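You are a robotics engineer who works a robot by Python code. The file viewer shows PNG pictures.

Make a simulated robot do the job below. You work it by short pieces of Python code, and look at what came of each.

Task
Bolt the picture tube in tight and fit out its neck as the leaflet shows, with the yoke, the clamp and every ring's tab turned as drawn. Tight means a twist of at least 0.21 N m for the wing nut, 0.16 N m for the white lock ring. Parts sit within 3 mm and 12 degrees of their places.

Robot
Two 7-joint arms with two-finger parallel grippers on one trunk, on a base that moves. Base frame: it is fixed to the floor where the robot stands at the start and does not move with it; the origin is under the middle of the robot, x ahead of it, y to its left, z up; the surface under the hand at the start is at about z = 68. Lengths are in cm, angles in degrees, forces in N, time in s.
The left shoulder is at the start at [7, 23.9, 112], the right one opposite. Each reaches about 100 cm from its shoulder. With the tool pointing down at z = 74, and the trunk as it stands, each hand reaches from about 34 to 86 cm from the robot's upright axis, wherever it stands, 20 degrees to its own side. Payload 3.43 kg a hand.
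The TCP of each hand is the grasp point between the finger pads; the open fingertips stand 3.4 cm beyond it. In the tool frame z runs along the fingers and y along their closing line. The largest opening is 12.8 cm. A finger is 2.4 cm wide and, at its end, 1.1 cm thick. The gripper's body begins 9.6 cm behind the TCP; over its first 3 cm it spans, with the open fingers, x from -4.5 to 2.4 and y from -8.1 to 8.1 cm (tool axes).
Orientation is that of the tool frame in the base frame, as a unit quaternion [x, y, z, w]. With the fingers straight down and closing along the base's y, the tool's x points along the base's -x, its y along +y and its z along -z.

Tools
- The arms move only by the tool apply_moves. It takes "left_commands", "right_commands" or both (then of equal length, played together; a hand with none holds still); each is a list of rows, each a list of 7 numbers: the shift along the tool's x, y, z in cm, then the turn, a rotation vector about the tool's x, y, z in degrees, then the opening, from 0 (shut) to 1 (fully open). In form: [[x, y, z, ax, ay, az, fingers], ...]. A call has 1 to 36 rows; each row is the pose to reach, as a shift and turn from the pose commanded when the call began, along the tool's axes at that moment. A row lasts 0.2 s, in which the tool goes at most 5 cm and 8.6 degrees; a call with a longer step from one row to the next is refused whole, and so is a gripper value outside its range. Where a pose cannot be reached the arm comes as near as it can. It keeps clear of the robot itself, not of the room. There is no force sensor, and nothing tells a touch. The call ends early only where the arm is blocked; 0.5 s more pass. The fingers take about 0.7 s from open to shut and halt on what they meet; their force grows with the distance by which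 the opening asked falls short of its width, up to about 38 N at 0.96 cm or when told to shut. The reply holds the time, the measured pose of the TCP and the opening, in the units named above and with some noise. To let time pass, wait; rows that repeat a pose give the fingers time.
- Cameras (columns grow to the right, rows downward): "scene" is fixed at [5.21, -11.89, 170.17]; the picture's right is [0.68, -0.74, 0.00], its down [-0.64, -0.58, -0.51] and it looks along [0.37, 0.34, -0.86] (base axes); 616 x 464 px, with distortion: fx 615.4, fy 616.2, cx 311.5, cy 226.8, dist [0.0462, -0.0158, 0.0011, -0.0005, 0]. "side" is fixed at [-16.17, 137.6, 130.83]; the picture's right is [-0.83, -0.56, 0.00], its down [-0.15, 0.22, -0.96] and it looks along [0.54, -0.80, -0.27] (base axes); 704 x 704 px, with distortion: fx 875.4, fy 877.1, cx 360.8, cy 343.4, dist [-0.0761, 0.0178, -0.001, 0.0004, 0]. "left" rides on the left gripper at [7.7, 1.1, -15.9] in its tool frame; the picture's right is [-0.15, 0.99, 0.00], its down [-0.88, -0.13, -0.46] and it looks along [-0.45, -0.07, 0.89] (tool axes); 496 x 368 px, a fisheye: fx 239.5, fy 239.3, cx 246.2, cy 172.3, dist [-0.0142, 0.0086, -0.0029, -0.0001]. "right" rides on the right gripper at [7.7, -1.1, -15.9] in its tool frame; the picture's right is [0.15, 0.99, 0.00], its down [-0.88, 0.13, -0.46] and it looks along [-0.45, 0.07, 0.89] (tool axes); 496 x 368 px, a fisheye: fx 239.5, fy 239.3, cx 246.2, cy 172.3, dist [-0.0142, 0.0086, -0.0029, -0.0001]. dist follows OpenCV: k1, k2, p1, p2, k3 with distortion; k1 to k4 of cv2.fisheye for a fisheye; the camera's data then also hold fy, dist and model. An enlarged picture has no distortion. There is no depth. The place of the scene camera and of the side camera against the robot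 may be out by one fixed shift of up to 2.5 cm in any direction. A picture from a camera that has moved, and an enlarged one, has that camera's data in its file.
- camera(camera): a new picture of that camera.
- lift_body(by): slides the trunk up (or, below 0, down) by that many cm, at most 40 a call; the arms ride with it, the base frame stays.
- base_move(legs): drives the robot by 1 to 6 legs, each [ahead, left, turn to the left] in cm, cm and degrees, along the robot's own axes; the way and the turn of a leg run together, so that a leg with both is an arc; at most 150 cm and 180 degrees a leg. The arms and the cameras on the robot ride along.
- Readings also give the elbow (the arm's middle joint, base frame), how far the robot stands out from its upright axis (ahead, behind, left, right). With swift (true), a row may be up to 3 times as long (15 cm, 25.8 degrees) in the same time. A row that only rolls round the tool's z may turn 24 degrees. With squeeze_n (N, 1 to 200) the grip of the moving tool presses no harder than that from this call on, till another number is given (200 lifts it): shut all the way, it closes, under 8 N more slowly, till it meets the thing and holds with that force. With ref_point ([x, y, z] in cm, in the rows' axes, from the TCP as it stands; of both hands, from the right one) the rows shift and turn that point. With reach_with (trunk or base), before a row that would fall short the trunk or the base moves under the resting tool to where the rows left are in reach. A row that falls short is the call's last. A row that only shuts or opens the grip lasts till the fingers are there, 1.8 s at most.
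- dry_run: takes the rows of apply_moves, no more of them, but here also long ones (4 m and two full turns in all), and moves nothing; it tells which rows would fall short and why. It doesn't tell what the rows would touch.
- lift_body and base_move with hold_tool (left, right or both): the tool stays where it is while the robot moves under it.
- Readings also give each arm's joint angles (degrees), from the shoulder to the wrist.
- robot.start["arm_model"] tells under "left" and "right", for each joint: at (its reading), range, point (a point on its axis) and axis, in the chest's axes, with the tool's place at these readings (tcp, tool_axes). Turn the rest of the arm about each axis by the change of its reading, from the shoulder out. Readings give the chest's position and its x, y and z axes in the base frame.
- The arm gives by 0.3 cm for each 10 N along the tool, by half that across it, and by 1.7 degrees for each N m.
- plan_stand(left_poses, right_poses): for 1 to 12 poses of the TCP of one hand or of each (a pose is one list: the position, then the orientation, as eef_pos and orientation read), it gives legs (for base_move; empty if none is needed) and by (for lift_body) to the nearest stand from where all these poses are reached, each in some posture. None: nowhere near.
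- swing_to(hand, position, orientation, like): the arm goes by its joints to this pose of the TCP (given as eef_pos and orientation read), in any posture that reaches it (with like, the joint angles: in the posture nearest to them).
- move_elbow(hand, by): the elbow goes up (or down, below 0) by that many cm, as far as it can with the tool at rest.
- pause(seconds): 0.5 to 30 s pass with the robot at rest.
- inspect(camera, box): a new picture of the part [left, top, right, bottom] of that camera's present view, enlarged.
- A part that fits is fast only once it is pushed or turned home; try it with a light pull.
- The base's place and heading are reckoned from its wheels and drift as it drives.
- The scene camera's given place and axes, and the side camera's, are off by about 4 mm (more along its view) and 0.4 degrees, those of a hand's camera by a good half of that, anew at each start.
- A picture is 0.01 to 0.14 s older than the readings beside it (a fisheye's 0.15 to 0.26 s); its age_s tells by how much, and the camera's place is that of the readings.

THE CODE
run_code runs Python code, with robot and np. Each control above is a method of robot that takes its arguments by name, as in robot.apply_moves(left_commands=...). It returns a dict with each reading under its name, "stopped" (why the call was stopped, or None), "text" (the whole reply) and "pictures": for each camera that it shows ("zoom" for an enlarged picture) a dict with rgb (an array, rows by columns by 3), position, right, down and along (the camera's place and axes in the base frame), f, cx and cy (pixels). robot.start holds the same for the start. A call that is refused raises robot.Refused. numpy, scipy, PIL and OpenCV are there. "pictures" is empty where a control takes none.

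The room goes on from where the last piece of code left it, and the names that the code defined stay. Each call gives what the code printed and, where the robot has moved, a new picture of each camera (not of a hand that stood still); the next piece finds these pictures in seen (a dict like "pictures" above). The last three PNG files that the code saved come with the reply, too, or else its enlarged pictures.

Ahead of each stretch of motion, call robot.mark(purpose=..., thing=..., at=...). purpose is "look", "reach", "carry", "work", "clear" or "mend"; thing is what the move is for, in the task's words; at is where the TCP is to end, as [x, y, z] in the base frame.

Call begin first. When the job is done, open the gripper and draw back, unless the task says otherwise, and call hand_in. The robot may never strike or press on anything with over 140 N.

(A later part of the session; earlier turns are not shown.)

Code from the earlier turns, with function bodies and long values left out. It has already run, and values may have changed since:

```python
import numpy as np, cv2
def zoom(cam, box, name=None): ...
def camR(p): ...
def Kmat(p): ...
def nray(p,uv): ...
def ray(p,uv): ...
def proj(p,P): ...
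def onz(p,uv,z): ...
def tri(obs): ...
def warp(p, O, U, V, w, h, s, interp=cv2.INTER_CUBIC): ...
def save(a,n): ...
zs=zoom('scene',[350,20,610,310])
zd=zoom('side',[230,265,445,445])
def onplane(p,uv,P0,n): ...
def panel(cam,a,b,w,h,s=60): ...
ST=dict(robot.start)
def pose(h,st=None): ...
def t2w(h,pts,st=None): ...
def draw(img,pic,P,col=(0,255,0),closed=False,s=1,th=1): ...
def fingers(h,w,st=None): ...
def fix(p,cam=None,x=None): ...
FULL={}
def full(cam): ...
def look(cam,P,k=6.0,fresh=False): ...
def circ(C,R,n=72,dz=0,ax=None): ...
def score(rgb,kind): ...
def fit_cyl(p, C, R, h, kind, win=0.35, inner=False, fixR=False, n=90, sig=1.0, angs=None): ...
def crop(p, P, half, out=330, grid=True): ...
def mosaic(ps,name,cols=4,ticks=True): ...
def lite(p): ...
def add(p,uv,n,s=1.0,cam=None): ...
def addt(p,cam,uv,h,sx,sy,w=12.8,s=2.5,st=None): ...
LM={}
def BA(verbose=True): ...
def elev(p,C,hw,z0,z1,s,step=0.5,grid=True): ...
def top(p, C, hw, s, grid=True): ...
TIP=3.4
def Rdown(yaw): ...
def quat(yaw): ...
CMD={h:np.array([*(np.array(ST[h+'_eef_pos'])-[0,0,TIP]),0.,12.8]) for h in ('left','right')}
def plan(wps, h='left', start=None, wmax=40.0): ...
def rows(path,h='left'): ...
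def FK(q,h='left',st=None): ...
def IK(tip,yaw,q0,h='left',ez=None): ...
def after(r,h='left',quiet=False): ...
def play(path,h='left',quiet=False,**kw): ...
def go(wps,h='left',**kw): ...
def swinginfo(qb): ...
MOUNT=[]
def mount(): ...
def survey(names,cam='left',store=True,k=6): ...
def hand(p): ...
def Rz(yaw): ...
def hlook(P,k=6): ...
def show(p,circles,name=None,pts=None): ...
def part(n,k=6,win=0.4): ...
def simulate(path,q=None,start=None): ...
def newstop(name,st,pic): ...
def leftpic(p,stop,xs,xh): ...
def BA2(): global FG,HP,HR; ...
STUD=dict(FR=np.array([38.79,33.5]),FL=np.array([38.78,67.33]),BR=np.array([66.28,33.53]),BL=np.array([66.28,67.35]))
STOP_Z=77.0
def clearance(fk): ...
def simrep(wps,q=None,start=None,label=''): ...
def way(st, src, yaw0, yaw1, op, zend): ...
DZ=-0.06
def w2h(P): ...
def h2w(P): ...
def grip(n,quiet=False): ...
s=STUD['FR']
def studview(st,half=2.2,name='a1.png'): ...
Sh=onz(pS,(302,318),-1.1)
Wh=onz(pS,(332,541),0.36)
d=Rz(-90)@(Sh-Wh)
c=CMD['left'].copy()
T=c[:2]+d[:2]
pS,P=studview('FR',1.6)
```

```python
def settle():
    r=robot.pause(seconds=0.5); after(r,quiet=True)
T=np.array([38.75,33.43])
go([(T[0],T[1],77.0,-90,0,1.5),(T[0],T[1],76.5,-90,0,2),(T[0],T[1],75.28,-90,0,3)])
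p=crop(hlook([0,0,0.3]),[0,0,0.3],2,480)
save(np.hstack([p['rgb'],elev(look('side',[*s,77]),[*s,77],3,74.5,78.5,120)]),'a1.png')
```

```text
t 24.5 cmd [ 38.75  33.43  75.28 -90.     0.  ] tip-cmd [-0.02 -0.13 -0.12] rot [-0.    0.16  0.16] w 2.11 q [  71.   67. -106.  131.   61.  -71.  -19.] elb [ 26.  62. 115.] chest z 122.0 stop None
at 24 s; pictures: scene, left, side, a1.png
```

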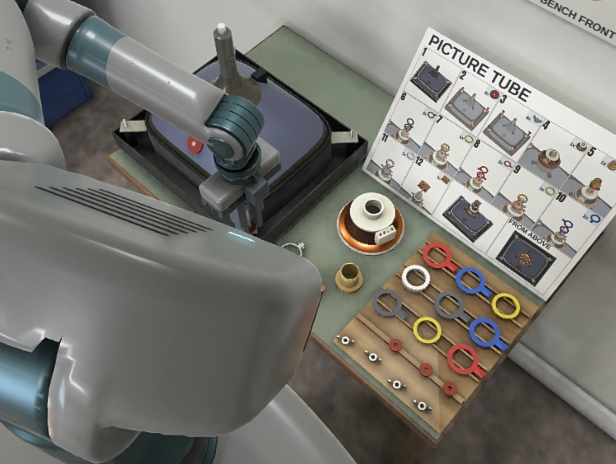

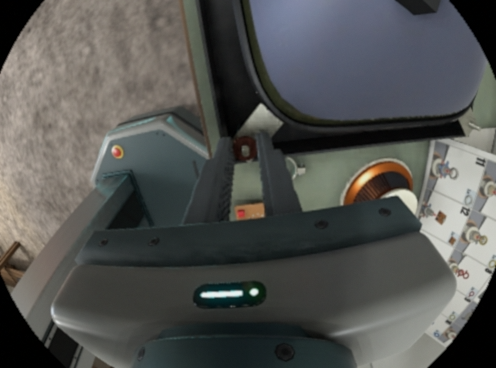

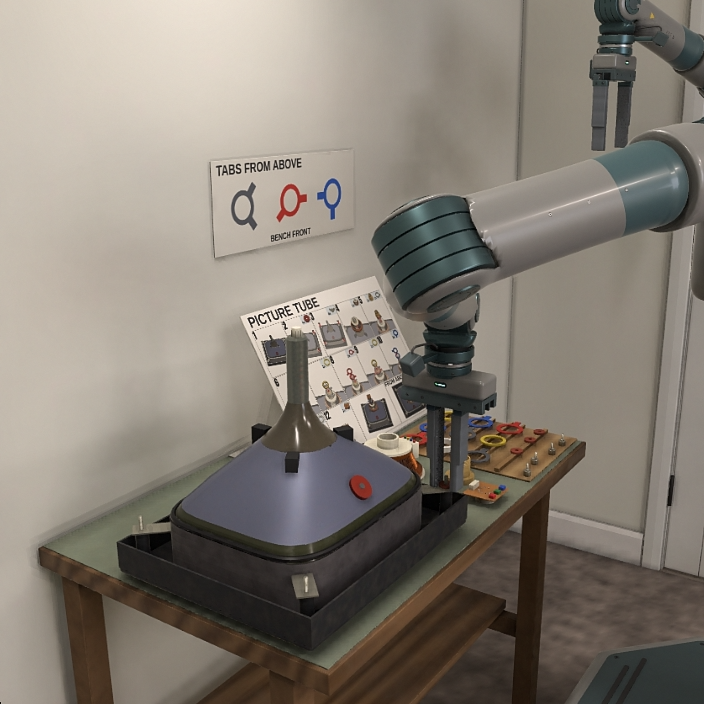

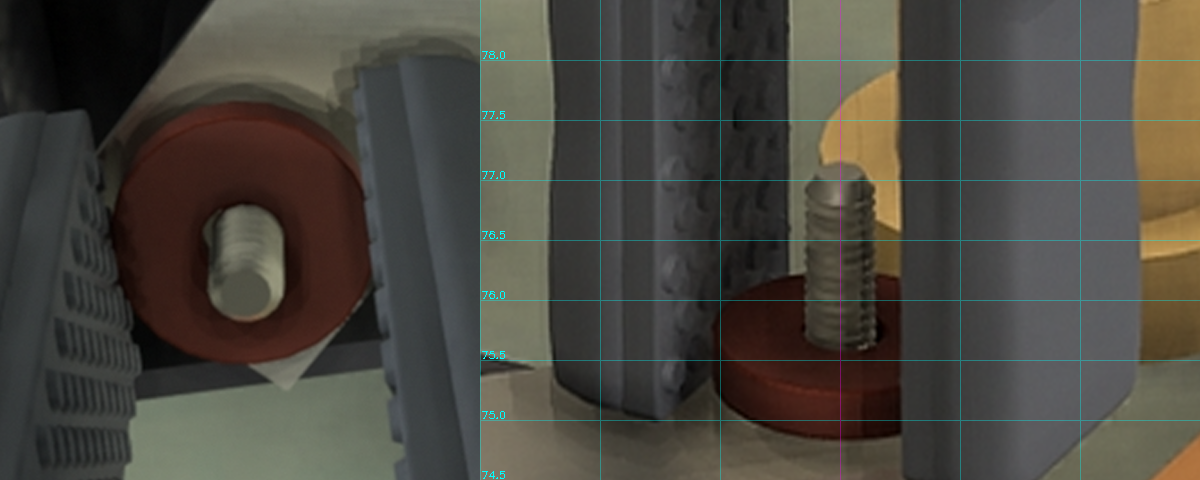

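```python
def release(op,**kw):
    c=CMD['left'].copy(); c[4]=op; return [c]
def seq(pre,wps,**kw):
    path=np.vstack([np.array(pre),plan(wps,start=pre[-1])]) if len(pre) else plan(wps)
    sim=simulate(path); cl=min(clearance(x[1]) for x in sim); err=max(np.linalg.norm(x[1][0]-w[:3]-[0,0,TIP]) for x,w in zip(sim,path))
    print('rows',len(path),'clear %.1f err %.2f'%(cl,err),'q',np.round(sim[-1][0]))
    assert cl>2.5
    if len(path)<=36:
        t=robot.dry_run(left_commands=rows(path))['text']; assert 'every row' in t,t
    return play(path,**kw)
save(np.hstack([elev(look('side',[*s,78],4),[*s,78],7,73,84,50)]),'a2.png')
robot.mark(purpose='clear',thing='washer',at=[T[0],T[1],80+TIP])
play(release(2.7))
W=LM['W3']
robot.mark(purpose='reach',thing='washer',at=[W[0],W[1],68.98+TIP])
seq([],[(T[0],T[1],80.5,-90,2.7,12,2.5),(W[0],W[1],77,-90,2.7,22,4),(W[0],W[1],71,-90,2.7,12),(W[0],W[1],68.98,-90,2.7,5)])
grip(15)
def washer_in_hand():
    p=hlook([0,0,0.3]); f=fit_cyl(p,[0,0.04,0.36],1.1,0.4,'red',fixR=True,angs=np.r_[-50:51:3,130:231:3]); print('washer in hand',f['C'],f['med'],f['inl']); return p,f
p,f=washer_in_hand(); show(p,[(f['C']+[0,0,0.2],1.1,(0,255,0))],'a1.png')
save(elev(look('side',[*s,77]),[*s,77],3,74.5,78.5,120),'a3.png')
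```

```text
t 25.0 cmd [ 38.75  33.43  75.28 -90.     2.7 ] tip-cmd [-0.13 -0.03 -0.16] rot [0.08 0.24 0.16] w 2.68 q [  71.   66. -106.  131.   61.  -71.  -19.] elb [ 26.  62. 115.] chest z 122.0 stop None
rows 15 clear 7.5 err 0.00 q [  65.   19. -104.  113.   59.  -80.   10.]
t 28.7 cmd [ 41.28   2.07  68.98 -90.     2.7 ] tip-cmd [ 0.03 -0.09 -0.13] rot [0.08 0.24 0.16] w 2.73 q [  66.   19. -105.  113.   59.  -79.   11.] elb [ 44.  35. 104.] chest z 121.88 stop None
t 29.2 cmd [ 41.28   2.07  68.98 -90.     0.  ] tip-cmd [ 0.02 -0.07 -0.11] rot [0.16 0.32 0.16] w 2.12 q [  66.   19. -105.  113.   59.  -79.   11.] elb [ 44.  35. 104.] chest z 121.88 stop None
washer in hand [-0.02  0.04  0.36] 0.21397789632750086 67
at 29 s; pictures: scene, left, side, a2.png, a1.png, a3.png
```

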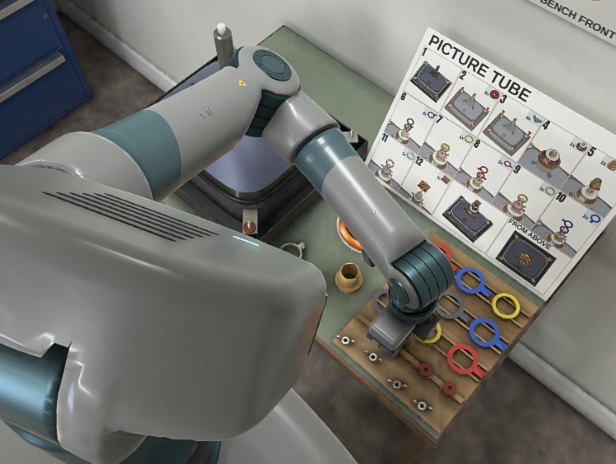

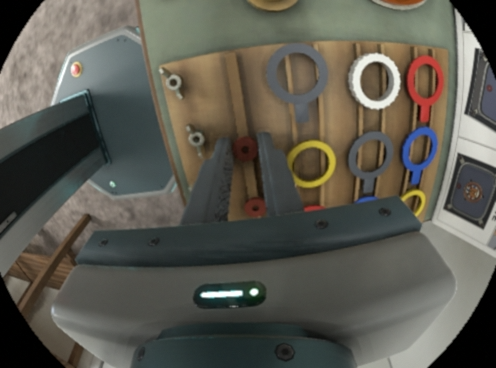

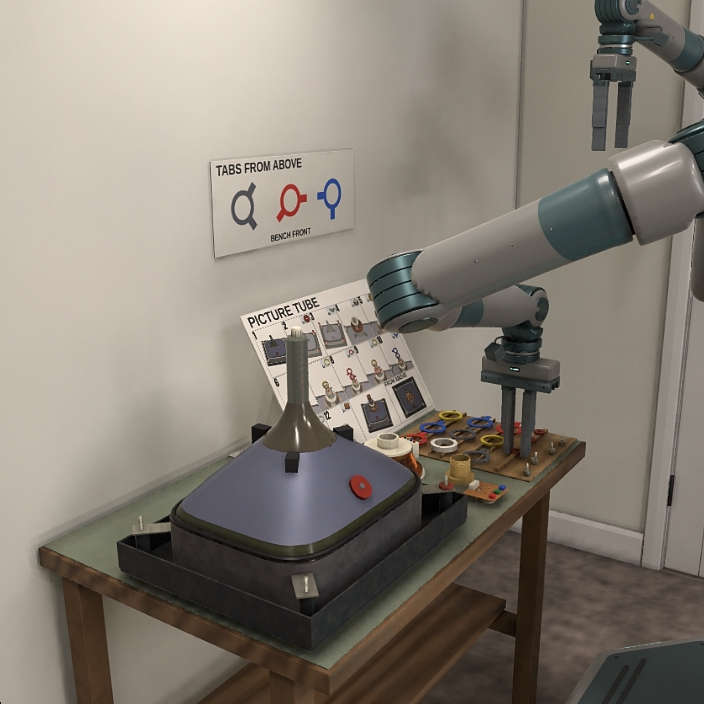

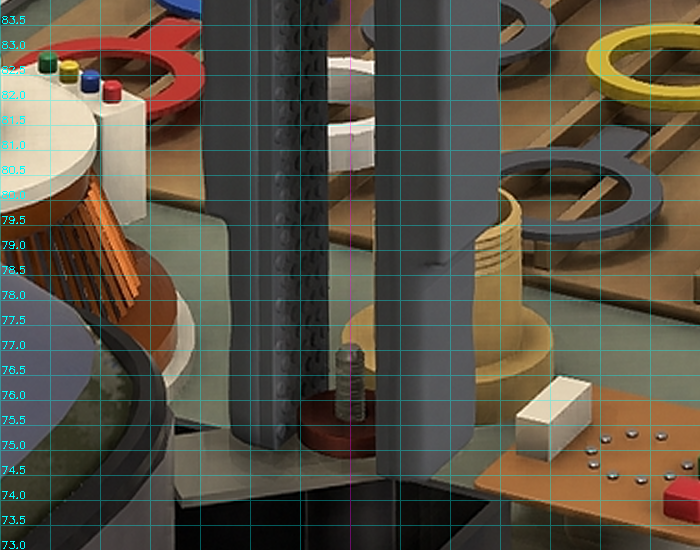

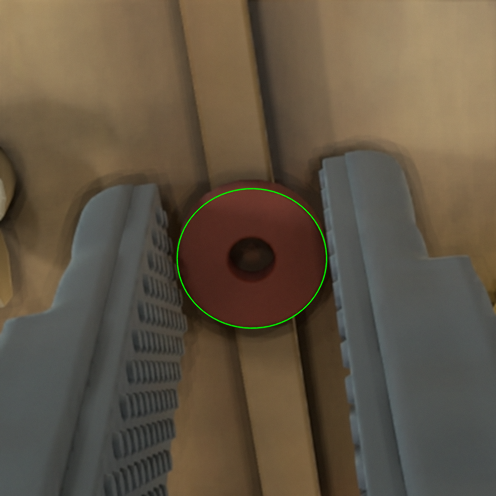

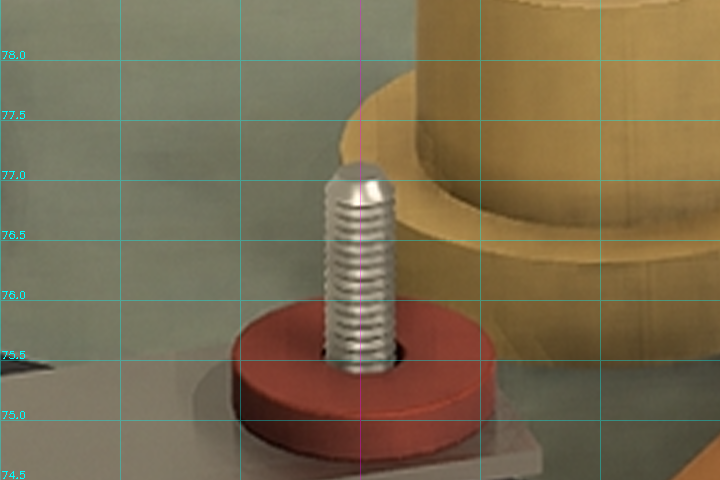

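```python
WH=f['C']; s=STUD['FL']
robot.mark(purpose='carry',thing='washer',at=[s[0],s[1],75.3+TIP])
seq([],[(W[0],W[1],77,-90,0,12,4),(37.5,32,83,-90,0,22,8),(38,s[1]-4,82.5,-90,0,22,4),(s[0],s[1]-1.4,78.2,-90,0,8)])
settle()
pS,P=studview('FL'); print(P,proj(pS,WH))
save(elev(look('side',[*s,77]),[*s,77],4,74,80,80),'a2.png')
```

```text
rows 21 clear 8.1 err 0.00 q [  80.   92. -107.   98.   86.  -63.  -82.]
t 34.5 cmd [ 38.78  65.93  78.2  -90.     0.  ] tip-cmd [ 0.15 -0.22 -0.03] rot [-0.    0.16  0.16] w 2.11 q [  74.   92. -100.   99.   86.  -64.  -81.] elb [  9.  67. 121.] chest z 121.61 stop None
[-1.4   0.   -1.14] [333.39 548.31]
at 35 s; pictures: scene, left, side, a1.png, a2.png
```

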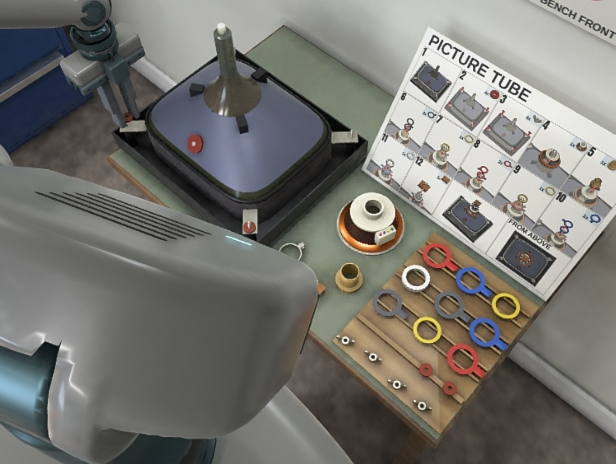

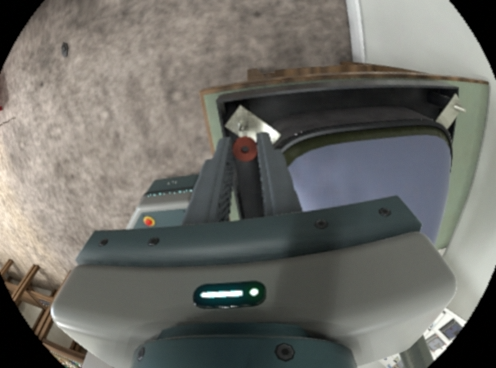

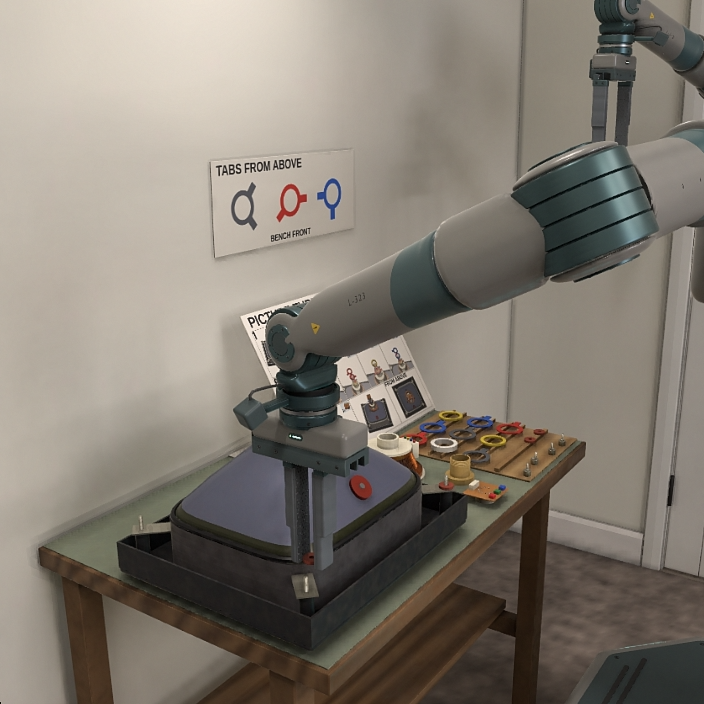

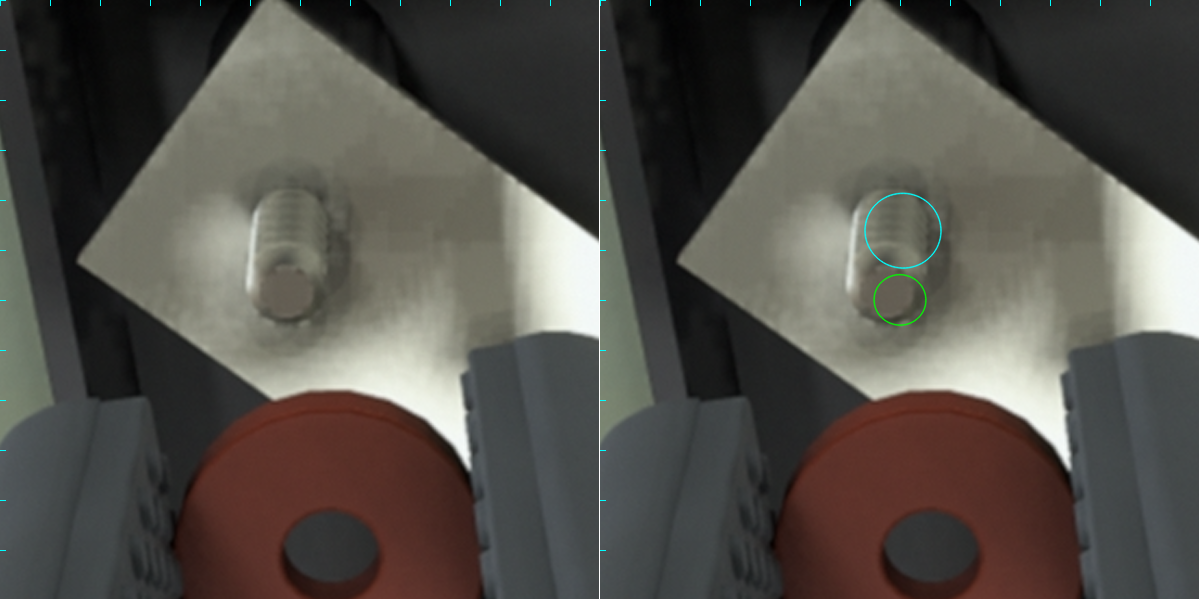

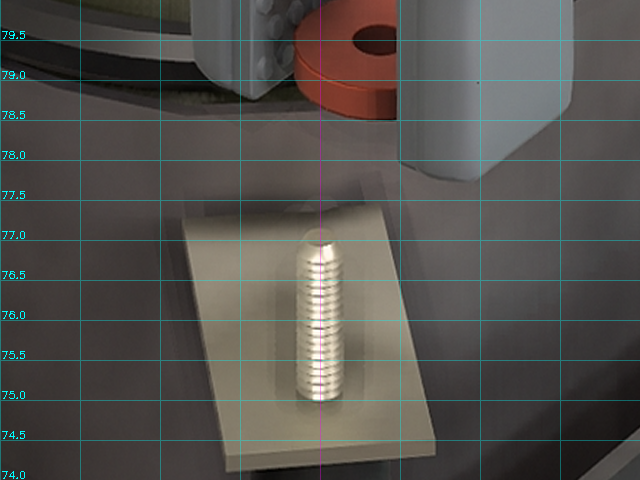

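```python
def aim(pS,uvS,uvW,zW=0.36):
    c=CMD['left']; Sh=onz(pS,uvS,STOP_Z-c[2]-DZ); Wh=onz(pS,uvW,zW); T=c[:2]+(Rz(c[3])@(Sh-Wh))[:2]
    print('stud in hand',Sh,'part',Wh,'stud as cmd',h2w(Sh),'T',T); return T,h2w(Sh)
def put_washer(T):
    go([(T[0],T[1],77.6,-90,0,4,0.3),(T[0],T[1],76.6,-90,0,2.5),(T[0],T[1],75.28,-90,0,3)])
    p,f=washer_in_hand(); ok=np.linalg.norm(f['C']-WH)<0.12 and f['inl']>25
    save(np.hstack([crop(p,[0,0,0.3],2,480)['rgb'],elev(look('side',[*T,77]),[*T,77],3,74.5,78.5,120)]),'a1.png')
    assert ok
    robot.mark(purpose='clear',thing='washer',at=[T[0],T[1],80+TIP])
    play(release(2.7))
SC={'FR':np.array([38.79,33.5])}
T,X=aim(pS,(287,292),(331,545)); SC['FL']=X[:2]
put_washer(T)
W=LM['W2']
robot.mark(purpose='reach',thing='washer',at=[W[0],W[1],68.98+TIP])
seq([],[(T[0],T[1],82.5,-90,2.7,12,2.5),(37.5,32,83,-90,2.7,22,8),(W[0],W[1],77,-90,2.7,22,4),(W[0],W[1],71,-90,2.7,12),(W[0],W[1],68.98,-90,2.7,5)])
grip(15)
p,f=washer_in_hand(); WH=f['C']
save(np.hstack([show(p,[(f['C']+[0,0,0.2],1.1,(0,255,0))])[:480],elev(look('side',[*s,77]),[*s,77],3,74.5,78.5,120)]),'a2.png')
```

```text
stud in hand [-1.47 -0.08 -1.14] part [-0.05  0.03  0.36] stud as cmd [38.7 67.4 77. ] T [38.67 67.35]
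t 36.8 cmd [ 38.67  67.35  75.28 -90.     0.  ] tip-cmd [ 0.15 -0.11  0.04] rot [-0.08  0.08  0.16] w 2.11 q [  71.   90. -102.   95.   87.  -59.  -84.] elb [  9.  67. 120.] chest z 121.61 stop None
washer in hand [-0.03  0.02  0.36] 0.5362325718413998 65
t 37.4 cmd [ 38.67  67.35  75.28 -90.     2.7 ] tip-cmd [ 0.1  -0.   -0.03] rot [-0.16  0.16  0.16] w 2.7 q [  71.   90. -102.   95.   87.  -59.  -84.] elb [ 10.  67. 120.] chest z 121.61 stop None
rows 25 clear 7.0 err 0.00 q [  62.   11. -101.  107.   59.  -84.   10.]
t 43.7 cmd [ 41.37  -4.18  68.98 -90.     2.7 ] tip-cmd [-0.04 -0.04  0.  ] rot [-0.08  0.24  0.16] w 2.7 q [  62.   11. -101.  108.   59.  -84.   11.] elb [ 45.  29. 101.] chest z 121.59 stop None
t 44.4 cmd [ 41.37  -4.18  68.98 -90.     0.  ] tip-cmd [-0.06 -0.01  0.02] rot [-0.    0.49  0.16] w 2.14 q [  62.   11. -101.  108.   59.  -84.   11.] elb [ 45.  29. 101.] chest z 121.59 stop None
washer in hand [0.03 0.06 0.36] 0.5328972460206354 67
at 44 s; pictures: scene, left, side, a1.png, a2.png
```

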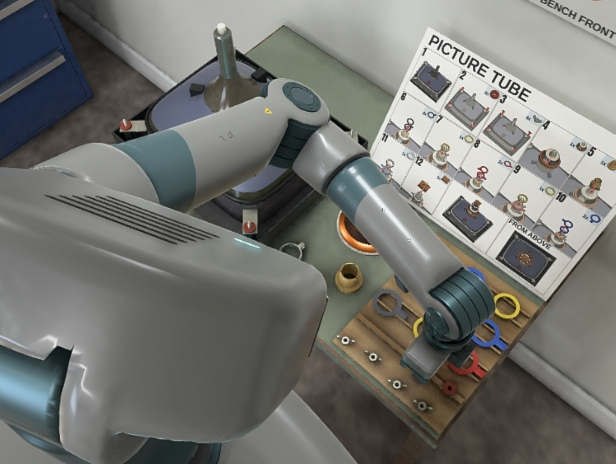

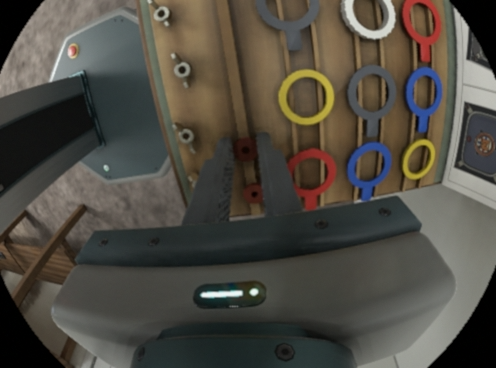

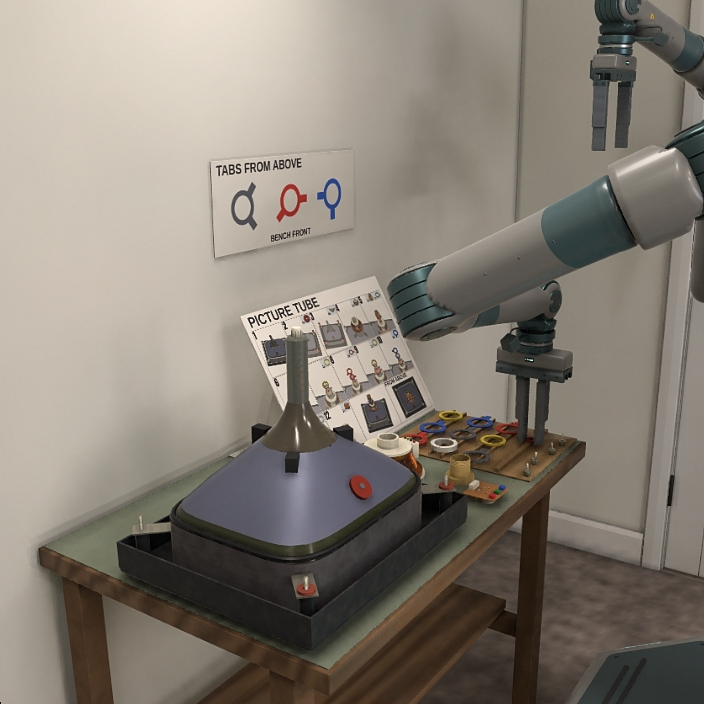

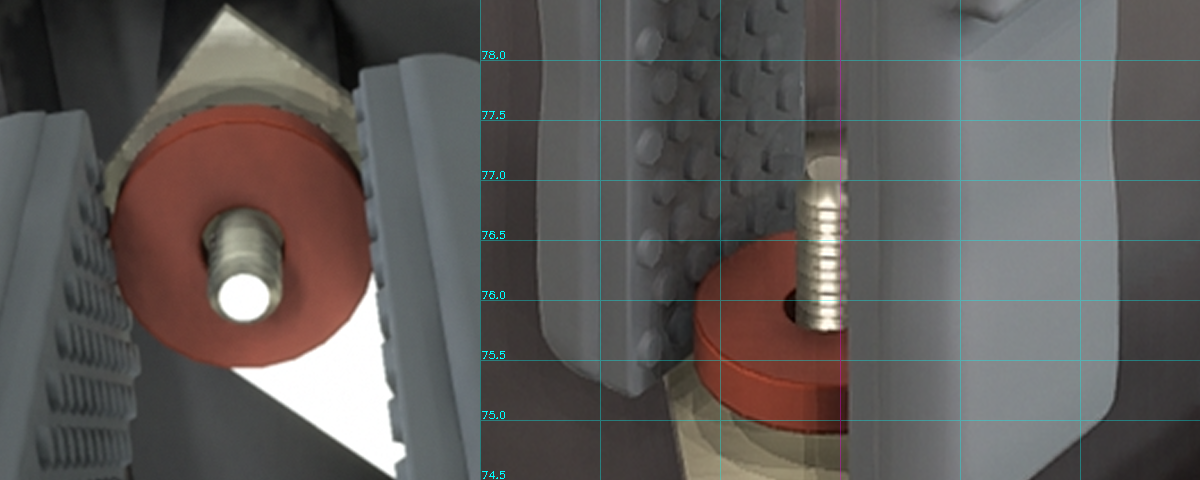

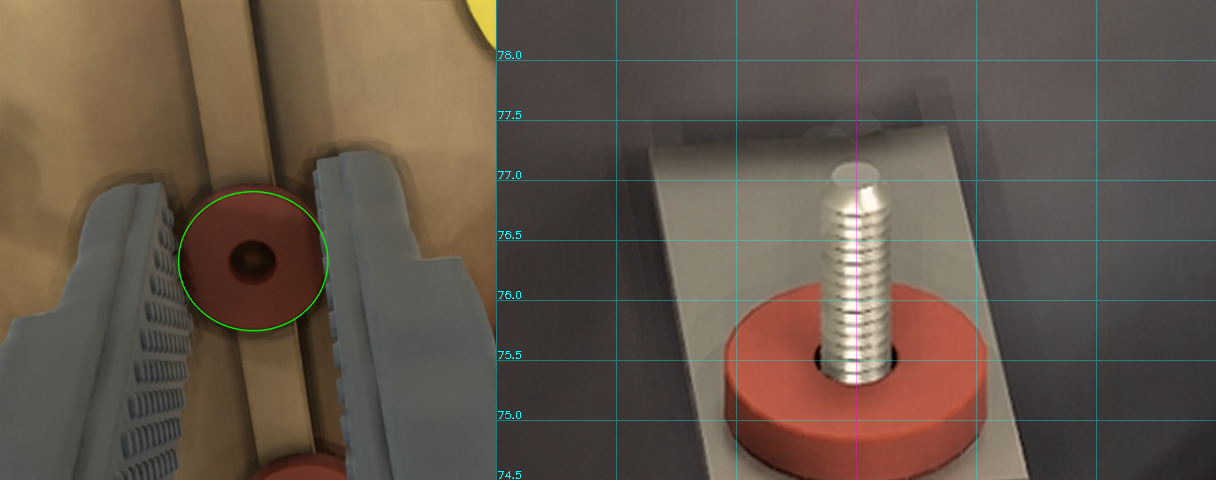

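```python
print('leaflet TL',tri([(fix(zs,'scene'),(298,11)),(fix(zd,'side'),(33,226))]), 'BL',onz(fix(zs,'scene'),(193,235),68.5))
s=STUD['BR']; c0=CMD['left'].copy()
wBR=[(W[0],W[1],77,-90,0,12,4),(s[0]-2,s[1]-5,83,-90,0,22,4),(s[0],s[1]-1.4,78.2,-90,0,8)]
b=STUD['BL']
wBL=[(W[0],W[1],77,-90,0,12,4),(37.5,32,84,-90,0,22,8),(38,68,84,-90,0,22,10),(b[0]-3,b[1],84,-90,0,22,3),(b[0],b[1]-1.4,78.2,-90,0,8),(b[0],b[1],75.2,-90,0,8)]
for ez in (None,108,112,116):
    q=np.array(ST['left_joint angles'])
    if ez: q=IK(c0[:3],-90,q,ez=ez)[0]
    print(ez,np.round(q))
    simrep(wBR+[(s[0],s[1],75.2,-90,0,8)],q,c0,'BR'); simrep(wBL,q,c0,'BL')
```

```text
leaflet TL (array([80.57, 29.94, 94.45]), [0.01, 0.01]) BL [65.87 30.   68.5 ]
None [  62.   11. -101.  108.   59.  -84.   11.]
BR rows 19 min clear 2.4 end 2.4 err 0.00 q [ 73.  44. -92.  80.  80. -74. -52.] elb [ 39.  51. 112.] maxJ2 44
BL rows 32 min clear 6.4 end 6.4 err 0.00 q [  72.   46.  -91.   24.   98.  -73. -112.] elb [ 38.  52. 112.] maxJ2 95
108 [  73.    8. -114.  107.   65.  -71.   17.]
BR rows 19 min clear 5.0 end 5.0 err 0.00 q [  83.   42. -109.   80.   89.  -65.  -51.] elb [ 40.  50. 116.] maxJ2 43
BL rows 32 min clear 6.9 end 6.9 err 0.00 q [  77.   45. -112.   24.  116.  -69. -114.] elb [ 38.  52. 113.] maxJ2 96
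112 [  79.    5. -121.  107.   68.  -64.   20.]
BR rows 19 min clear 6.7 end 6.7 err 0.00 q [  88.   40. -119.   80.   94.  -60.  -51.] elb [ 41.  49. 119.] maxJ2 41
BL rows 32 min clear 7.0 end 7.0 err 0.00 q [  79.   44. -126.   24.  128.  -66. -115.] elb [ 39.  51. 114.] maxJ2 97
116 [  85.    1. -128.  107.   71.  -55.   24.]
BR rows 19 min clear 8.3 end 8.3 err 0.00 q [  93.   38. -129.   80.  100.  -54.  -52.] elb [ 42.  48. 121.] maxJ2 38
BL rows 32 min clear 7.0 end 7.0 err 0.00 q [  80.   44. -129.   24.  131.  -66. -116.] elb [ 39.  51. 114.] maxJ2 98
at 44 s; pictures: none, as the robot has not moved
```

```python
robot.mark(purpose='carry',thing='washer',at=[s[0],s[1],75.3+TIP])
after(robot.move_elbow(hand='left',by=10))
seq([],wBR); settle()
p,f=washer_in_hand(); WH=f['C']
pS,P=studview('BR'); print(P,proj(pS,WH))
```

```text
t 45.6 cmd [ 41.37  -4.18  68.98 -90.     0.  ] tip-cmd [-0.03 -0.05  0.01] rot [0.08 0.24 0.16] w 2.12 q [  77.    6. -118.  108.   67.  -67.   20.] elb [ 48.  26. 110.] chest z 121.84 stop None
rows 17 clear 8.4 err 0.00 q [  89.   41. -115.   82.   93.  -64.  -49.]
t 49.4 cmd [ 66.28  32.13  78.2  -90.     0.  ] tip-cmd [ 0.07 -0.05 -0.01] rot [0.24 0.08 0.16] w 2.12 q [  90.   41. -116.   84.   93.  -65.  -48.] elb [ 41.  50. 120.] chest z 121.1 stop None
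washer in hand [0.   0.05 0.36] 0.5421577730541177 49
[-1.4   0.   -1.14] [334.56 550.76]
at 50 s; pictures: scene, left, side, a1.png
```

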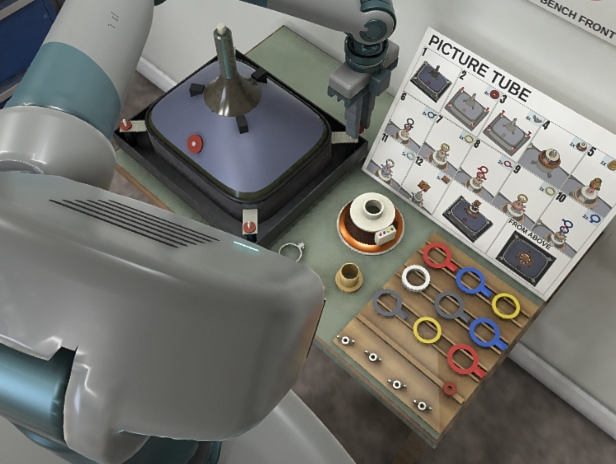

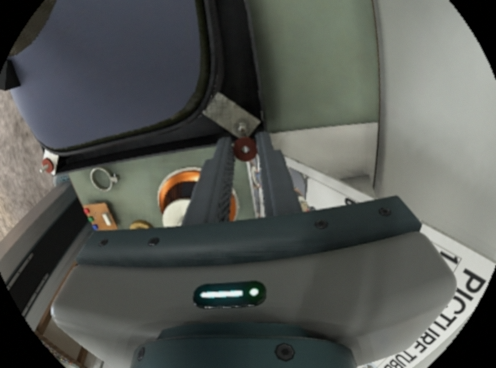

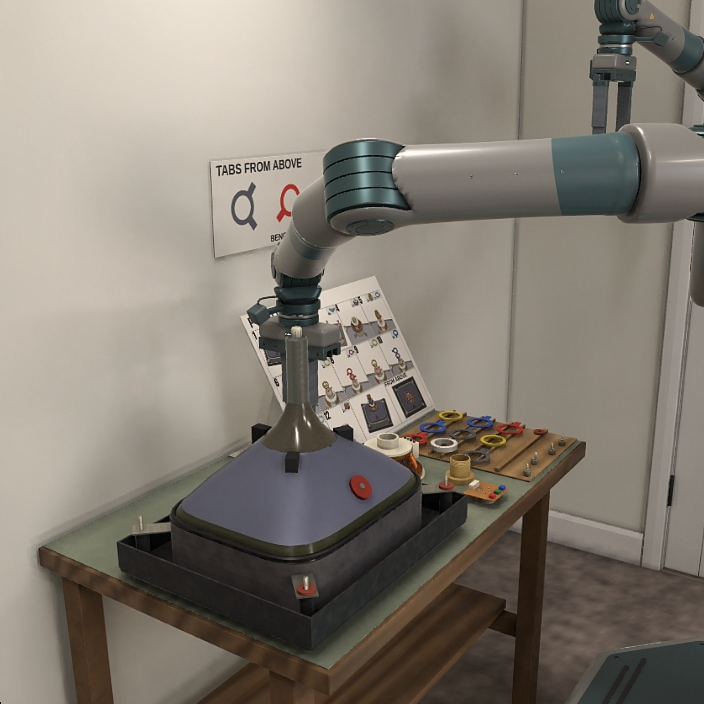

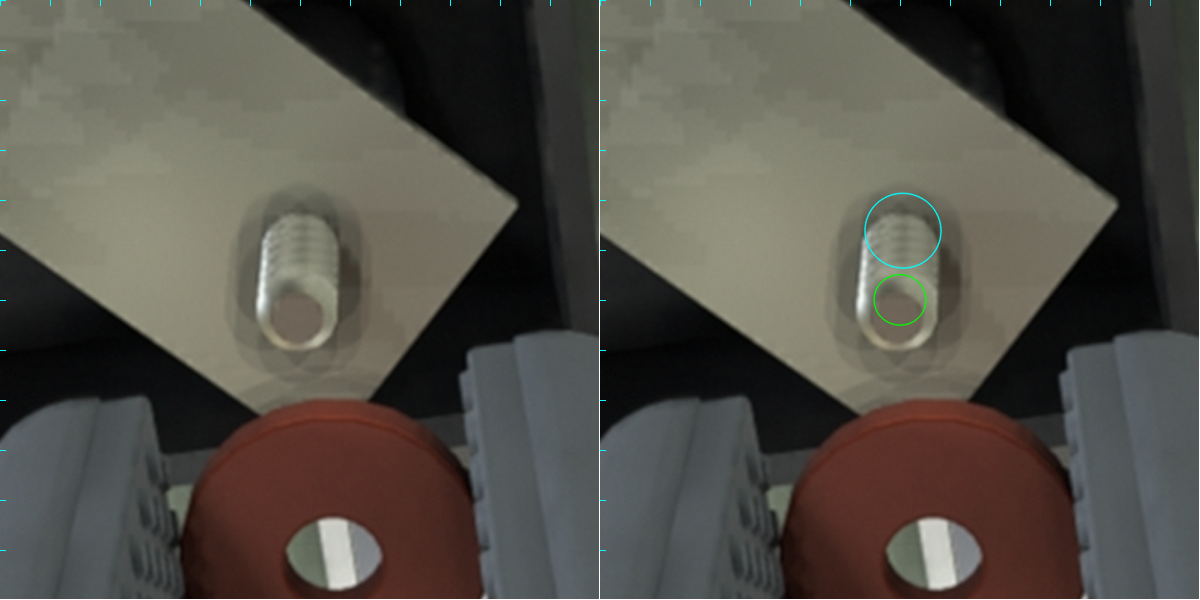

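```python
def overlay_hand(cam,half=3.5,out=600,off=(0,0,0),extra=()):
    c=CMD['left']; p=crop(look(cam,c[:3]),c[:3],half,out); im=p['rgb'].copy(); g=ST['left_width']/2+0.16
    for sg in (-1,1):
        draw(im,p,[h2w(x)+off for x in ([-1.17,sg*g,2],[-1.17,sg*g,0],[1.17,sg*g,0],[1.17,sg*g,2])],(0,255,255))
    for C,R in extra: draw(im,p,circ(C,R),(0,255,0),True)
    return p,im
pc,im=overlay_hand('scene',extra=[(h2w(WH+[0,0,0.2]),1.1),([*s,77],0.19)]); mosaic([pc,im],'a1.png')
```

```text
at 50 s; pictures: a1.png
```

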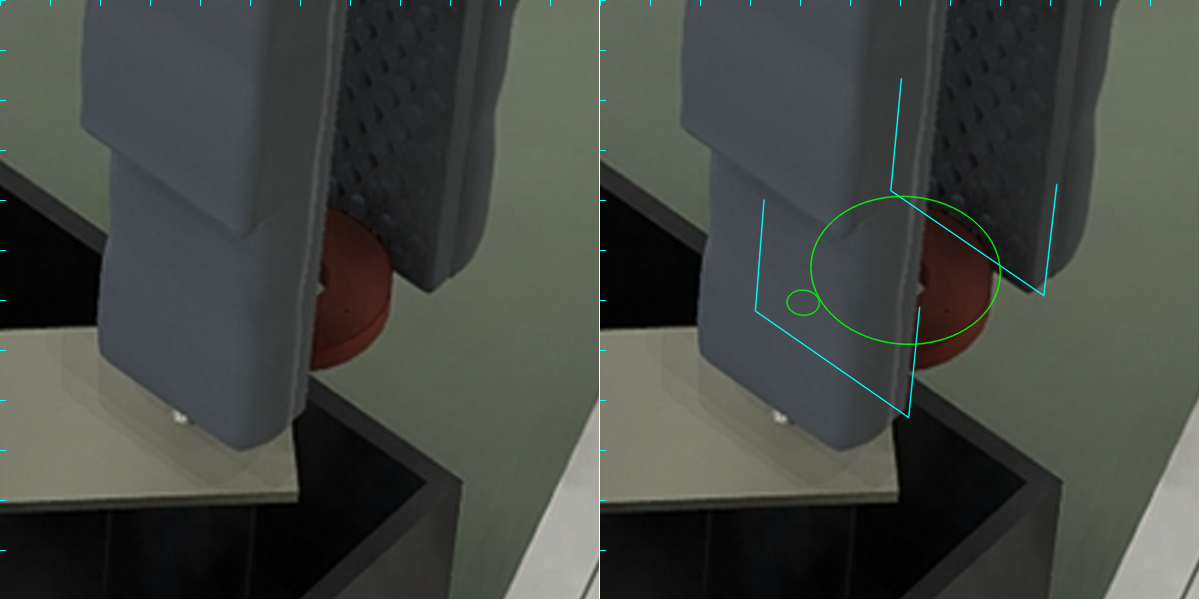

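```python
T,X=aim(pS,(297,318),(334,554)); SC['BR']=X[:2]
put_washer(T)
W=LM['W1']
robot.mark(purpose='reach',thing='washer',at=[W[0],W[1],68.98+TIP])
seq([],[(T[0],T[1],82,-90,2.7,12,2.5),(W[0],W[1],78,-90,2.7,22,4),(W[0],W[1],71,-90,2.7,12),(W[0],W[1],68.98,-90,2.7,5)])
grip(15)
p,f=washer_in_hand(); WH=f['C']
assert 1.9<ST['left_width']<2.3 and np.linalg.norm(WH-[0,0.04,0.36])<0.2
save(crop(look('scene',[*s,76]),[*s,76],2.5,400)['rgb'],'a2.png')
s=b=STUD['BL']
robot.mark(purpose='carry',thing='washer',at=[s[0],s[1],75.3+TIP])
seq([],[(W[0],W[1],77,-90,0,12,4),(37.5,32,84,-90,0,22,8),(38,68,84,-90,0,22,10),(b[0]-3,b[1]-0.5,84,-90,0,22,3),(b[0],b[1]-1.4,78.2,-90,0,8)]); settle()
p,f=washer_in_hand(); WH=f['C']
pS,P=studview('BL',name='a3.png'); print(P,proj(pS,WH))
```

```text
stud in hand [-1.26 -0.04 -1.14] part [0.03 0.04 0.36] stud as cmd [66.24 33.39 77.  ] T [66.2  33.42]
t 52.1 cmd [ 66.2   33.42  75.28 -90.     0.  ] tip-cmd [ 0.05 -0.01  0.02] rot [0.24 0.08 0.16] w 2.12 q [  87.   41. -115.   82.   92.  -63.  -50.] elb [ 41.  50. 118.] chest z 121.1 stop None
washer in hand [0.04 0.04 0.36] 0.2744101127330659 55
t 52.9 cmd [ 66.2   33.42  75.28 -90.     2.7 ] tip-cmd [ 0.12 -0.05  0.05] rot [ 0.   -0.32  0.08] w 2.75 q [  87.   42. -115.   82.   91.  -62.  -50.] elb [ 41.  50. 118.] chest z 121.1 stop None
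rows 20 clear 6.4 err 0.00 q [  77.    0. -117.  102.   70.  -67.   19.]
t 57.3 cmd [ 41.48  -8.82  68.98 -90.     2.7 ] tip-cmd [ 0.3  -0.16 -0.06] rot [ 0.08 -0.24  0.08] w 2.75 q [  77.   -0. -118.  102.   70.  -67.   20.] elb [ 49.  21. 111.] chest z 121.37 stop None
t 58.9 cmd [ 41.48  -8.82  68.98 -90.     0.  ] tip-cmd [ 0.28 -0.1  -0.04] rot [0.16 0.   0.16] w 2.1 q [  77.   -0. -118.  102.   70.  -67.   19.] elb [ 49.  21. 111.] chest z 121.37 stop None
washer in hand [-0.13  0.04  0.36] 0.29081783258916005 68
rows 30 clear 9.0 err 0.00 q [  86.   49. -125.   37.  120.  -66. -107.]
t 66.0 cmd [ 66.28  65.95  78.2  -90.     0.  ] tip-cmd [ 0.09 -0.15  0.13] rot [0.16 0.   0.16] w 2.1 q [  84.   52. -114.   41.  110.  -68. -103.] elb [ 36.  56. 117.] chest z 121.17 stop None
washer in hand [-0.12  0.04  0.36] 0.5699467120793169 66
[-1.4   0.   -1.14] [330.7  534.79]
at 67 s; pictures: scene, left, side, a1.png, a2.png, a3.png
```

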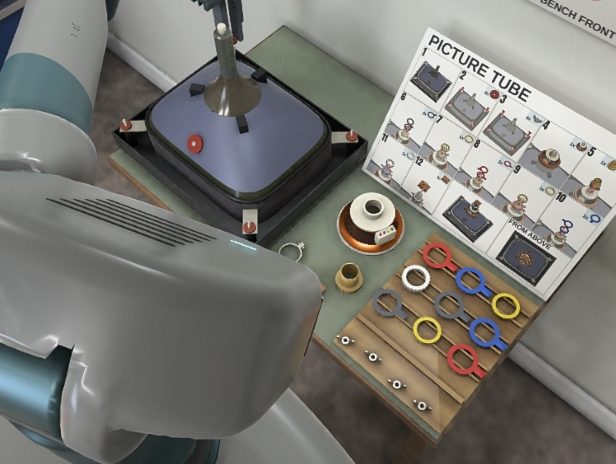

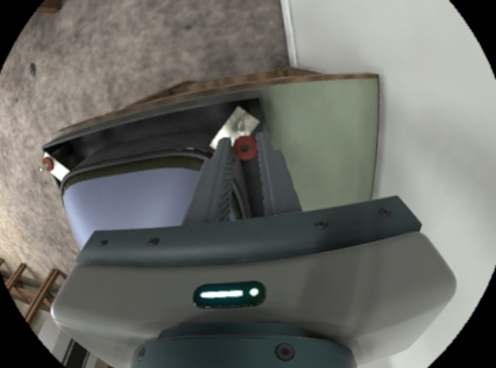

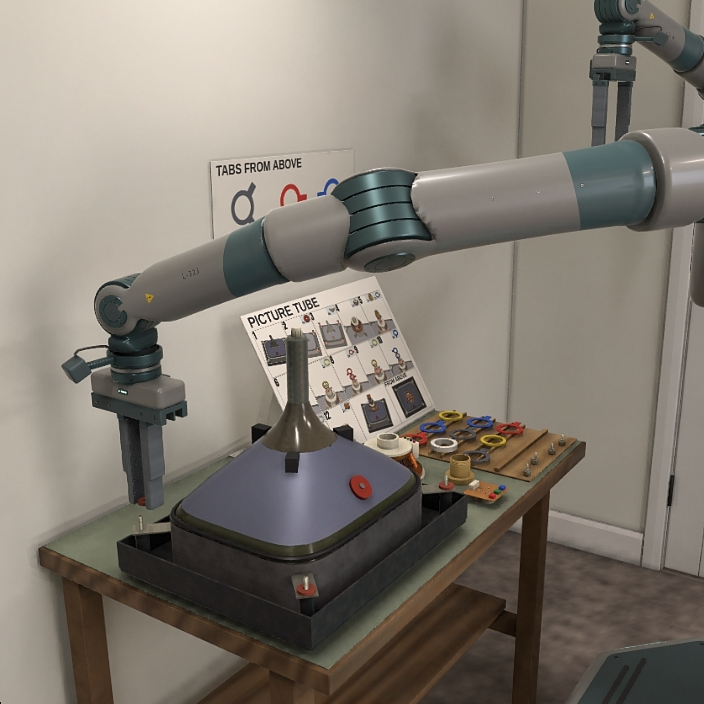

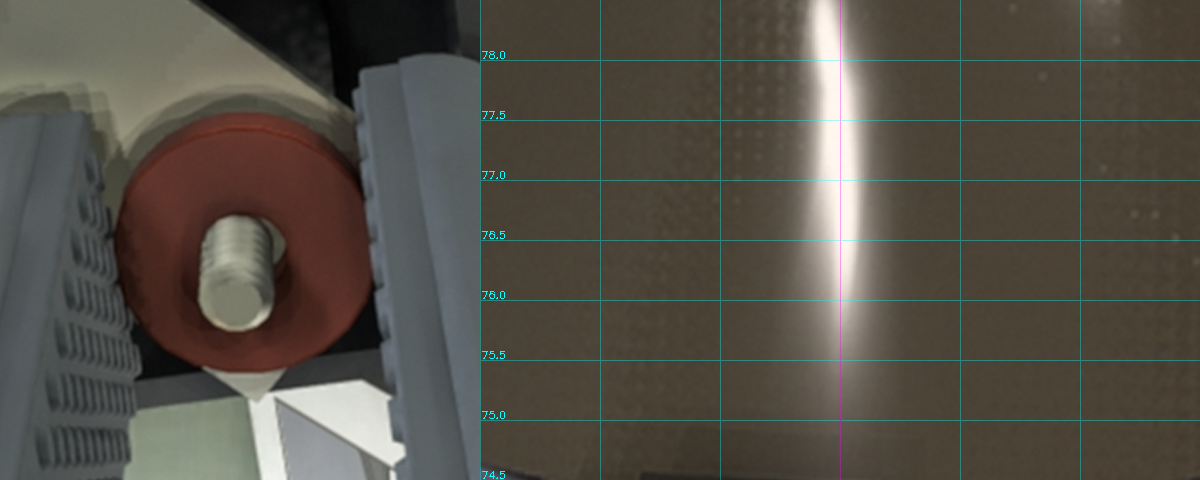

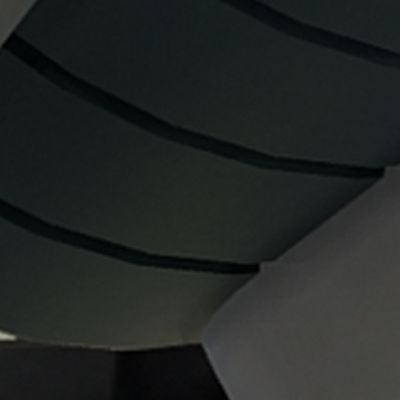

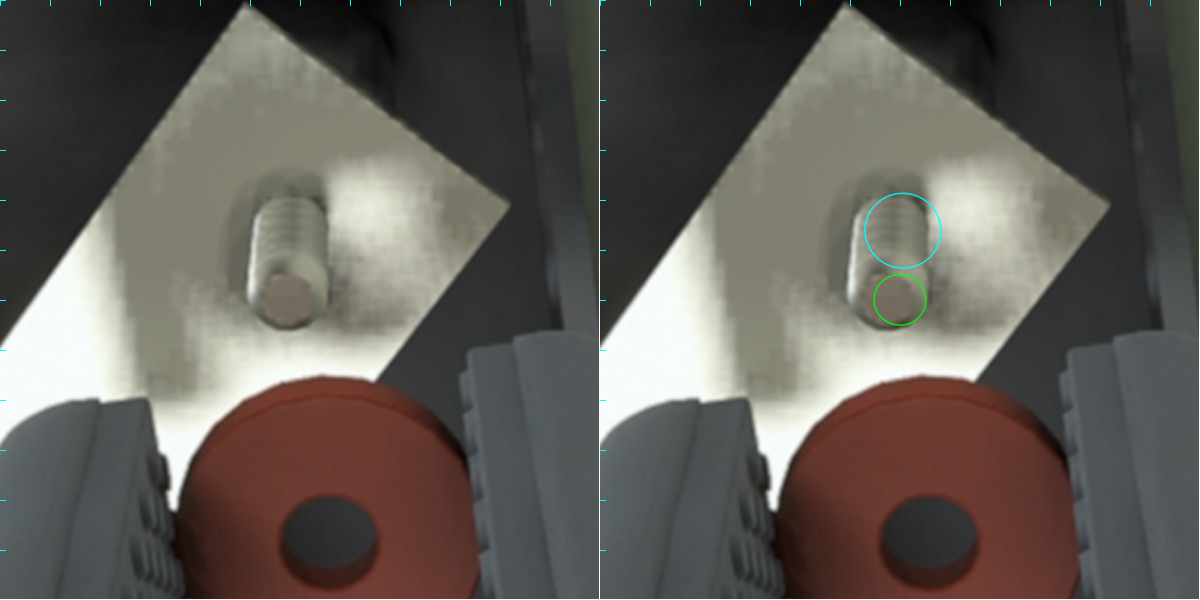

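```python
T,X=aim(pS,(289,299),(329,532)); SC['BL']=X[:2]
put_washer(T)
NY=dict(N1=-72.5,N2=-65.7,N3=-78,N4=-65.2)
N=LM['N4']; y=NY['N4']
robot.mark(purpose='reach',thing='wing nut',at=[N[0],N[1],68.66+TIP])
seq([],[(T[0],T[1],84,-90,2.7,12,2.5),(38,68,84,-85,2.7,22,10),(36.8,30,83,-75,2.3,22,8),(N[0],N[1],78,y,2.3,22,4),(N[0],N[1],71,y,2.3,12),(N[0],N[1],68.66,y,2.3,5)])
settle()
def nutview(z=0.7,half=2.0,out=500,xy=(0,0.04)):
    P=np.array([xy[0],xy[1],z]); p=crop(hlook(P),P,half,out); im=show(p,[(P,0.67,(0,255,0)),(P,0.33,(0,255,0))]); draw(im,p,[P+[-1.5,0,0.75],P+[1.5,0,0.75]],(0,255,255)); return p,im
p,im=nutview(); mosaic([p,im],'a2.png')
save(elev(look('side',N),N,3,67.5,71.5,120),'a3.png')
```

```text
stud in hand [-1.42 -0.08 -1.14] part [-0.14  0.03  0.36] stud as cmd [66.2  67.37 77.  ] T [66.17 67.22]
t 68.3 cmd [ 66.17  67.22  75.28 -90.     0.  ] tip-cmd [ 0.14 -0.27  0.02] rot [0.08 0.08 0.16] w 2.1 q [  79.   48. -111.   32.  112.  -68. -109.] elb [ 37.  54. 114.] chest z 121.17 stop None
washer in hand [-0.14  0.04  0.36] 0.7009750592530548 61
t 69.4 cmd [ 66.17  67.22  75.28 -90.     2.7 ] tip-cmd [ 0.17 -0.13  0.03] rot [-0.    0.32  0.16] w 2.87 q [  78.   48. -111.   31.  112.  -68. -109.] elb [ 37.  54. 114.] chest z 121.17 stop None
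rows 29 clear 7.7 err 0.22 q [  71.   25. -117.  126.   54.  -74.   44.]
t 76.4 cmd [ 36.28   8.87  68.66 -65.2    2.3 ] tip-cmd [ 0.07 -0.14 -0.08] rot [ 0.22  0.13 -0.15] w 2.4 q [  71.   25. -117.  126.   54.  -74.   44.] elb [ 44.  40. 107.] chest z 121.12 stop None
at 77 s; pictures: scene, left, side, a1.png, a2.png, a3.png
```

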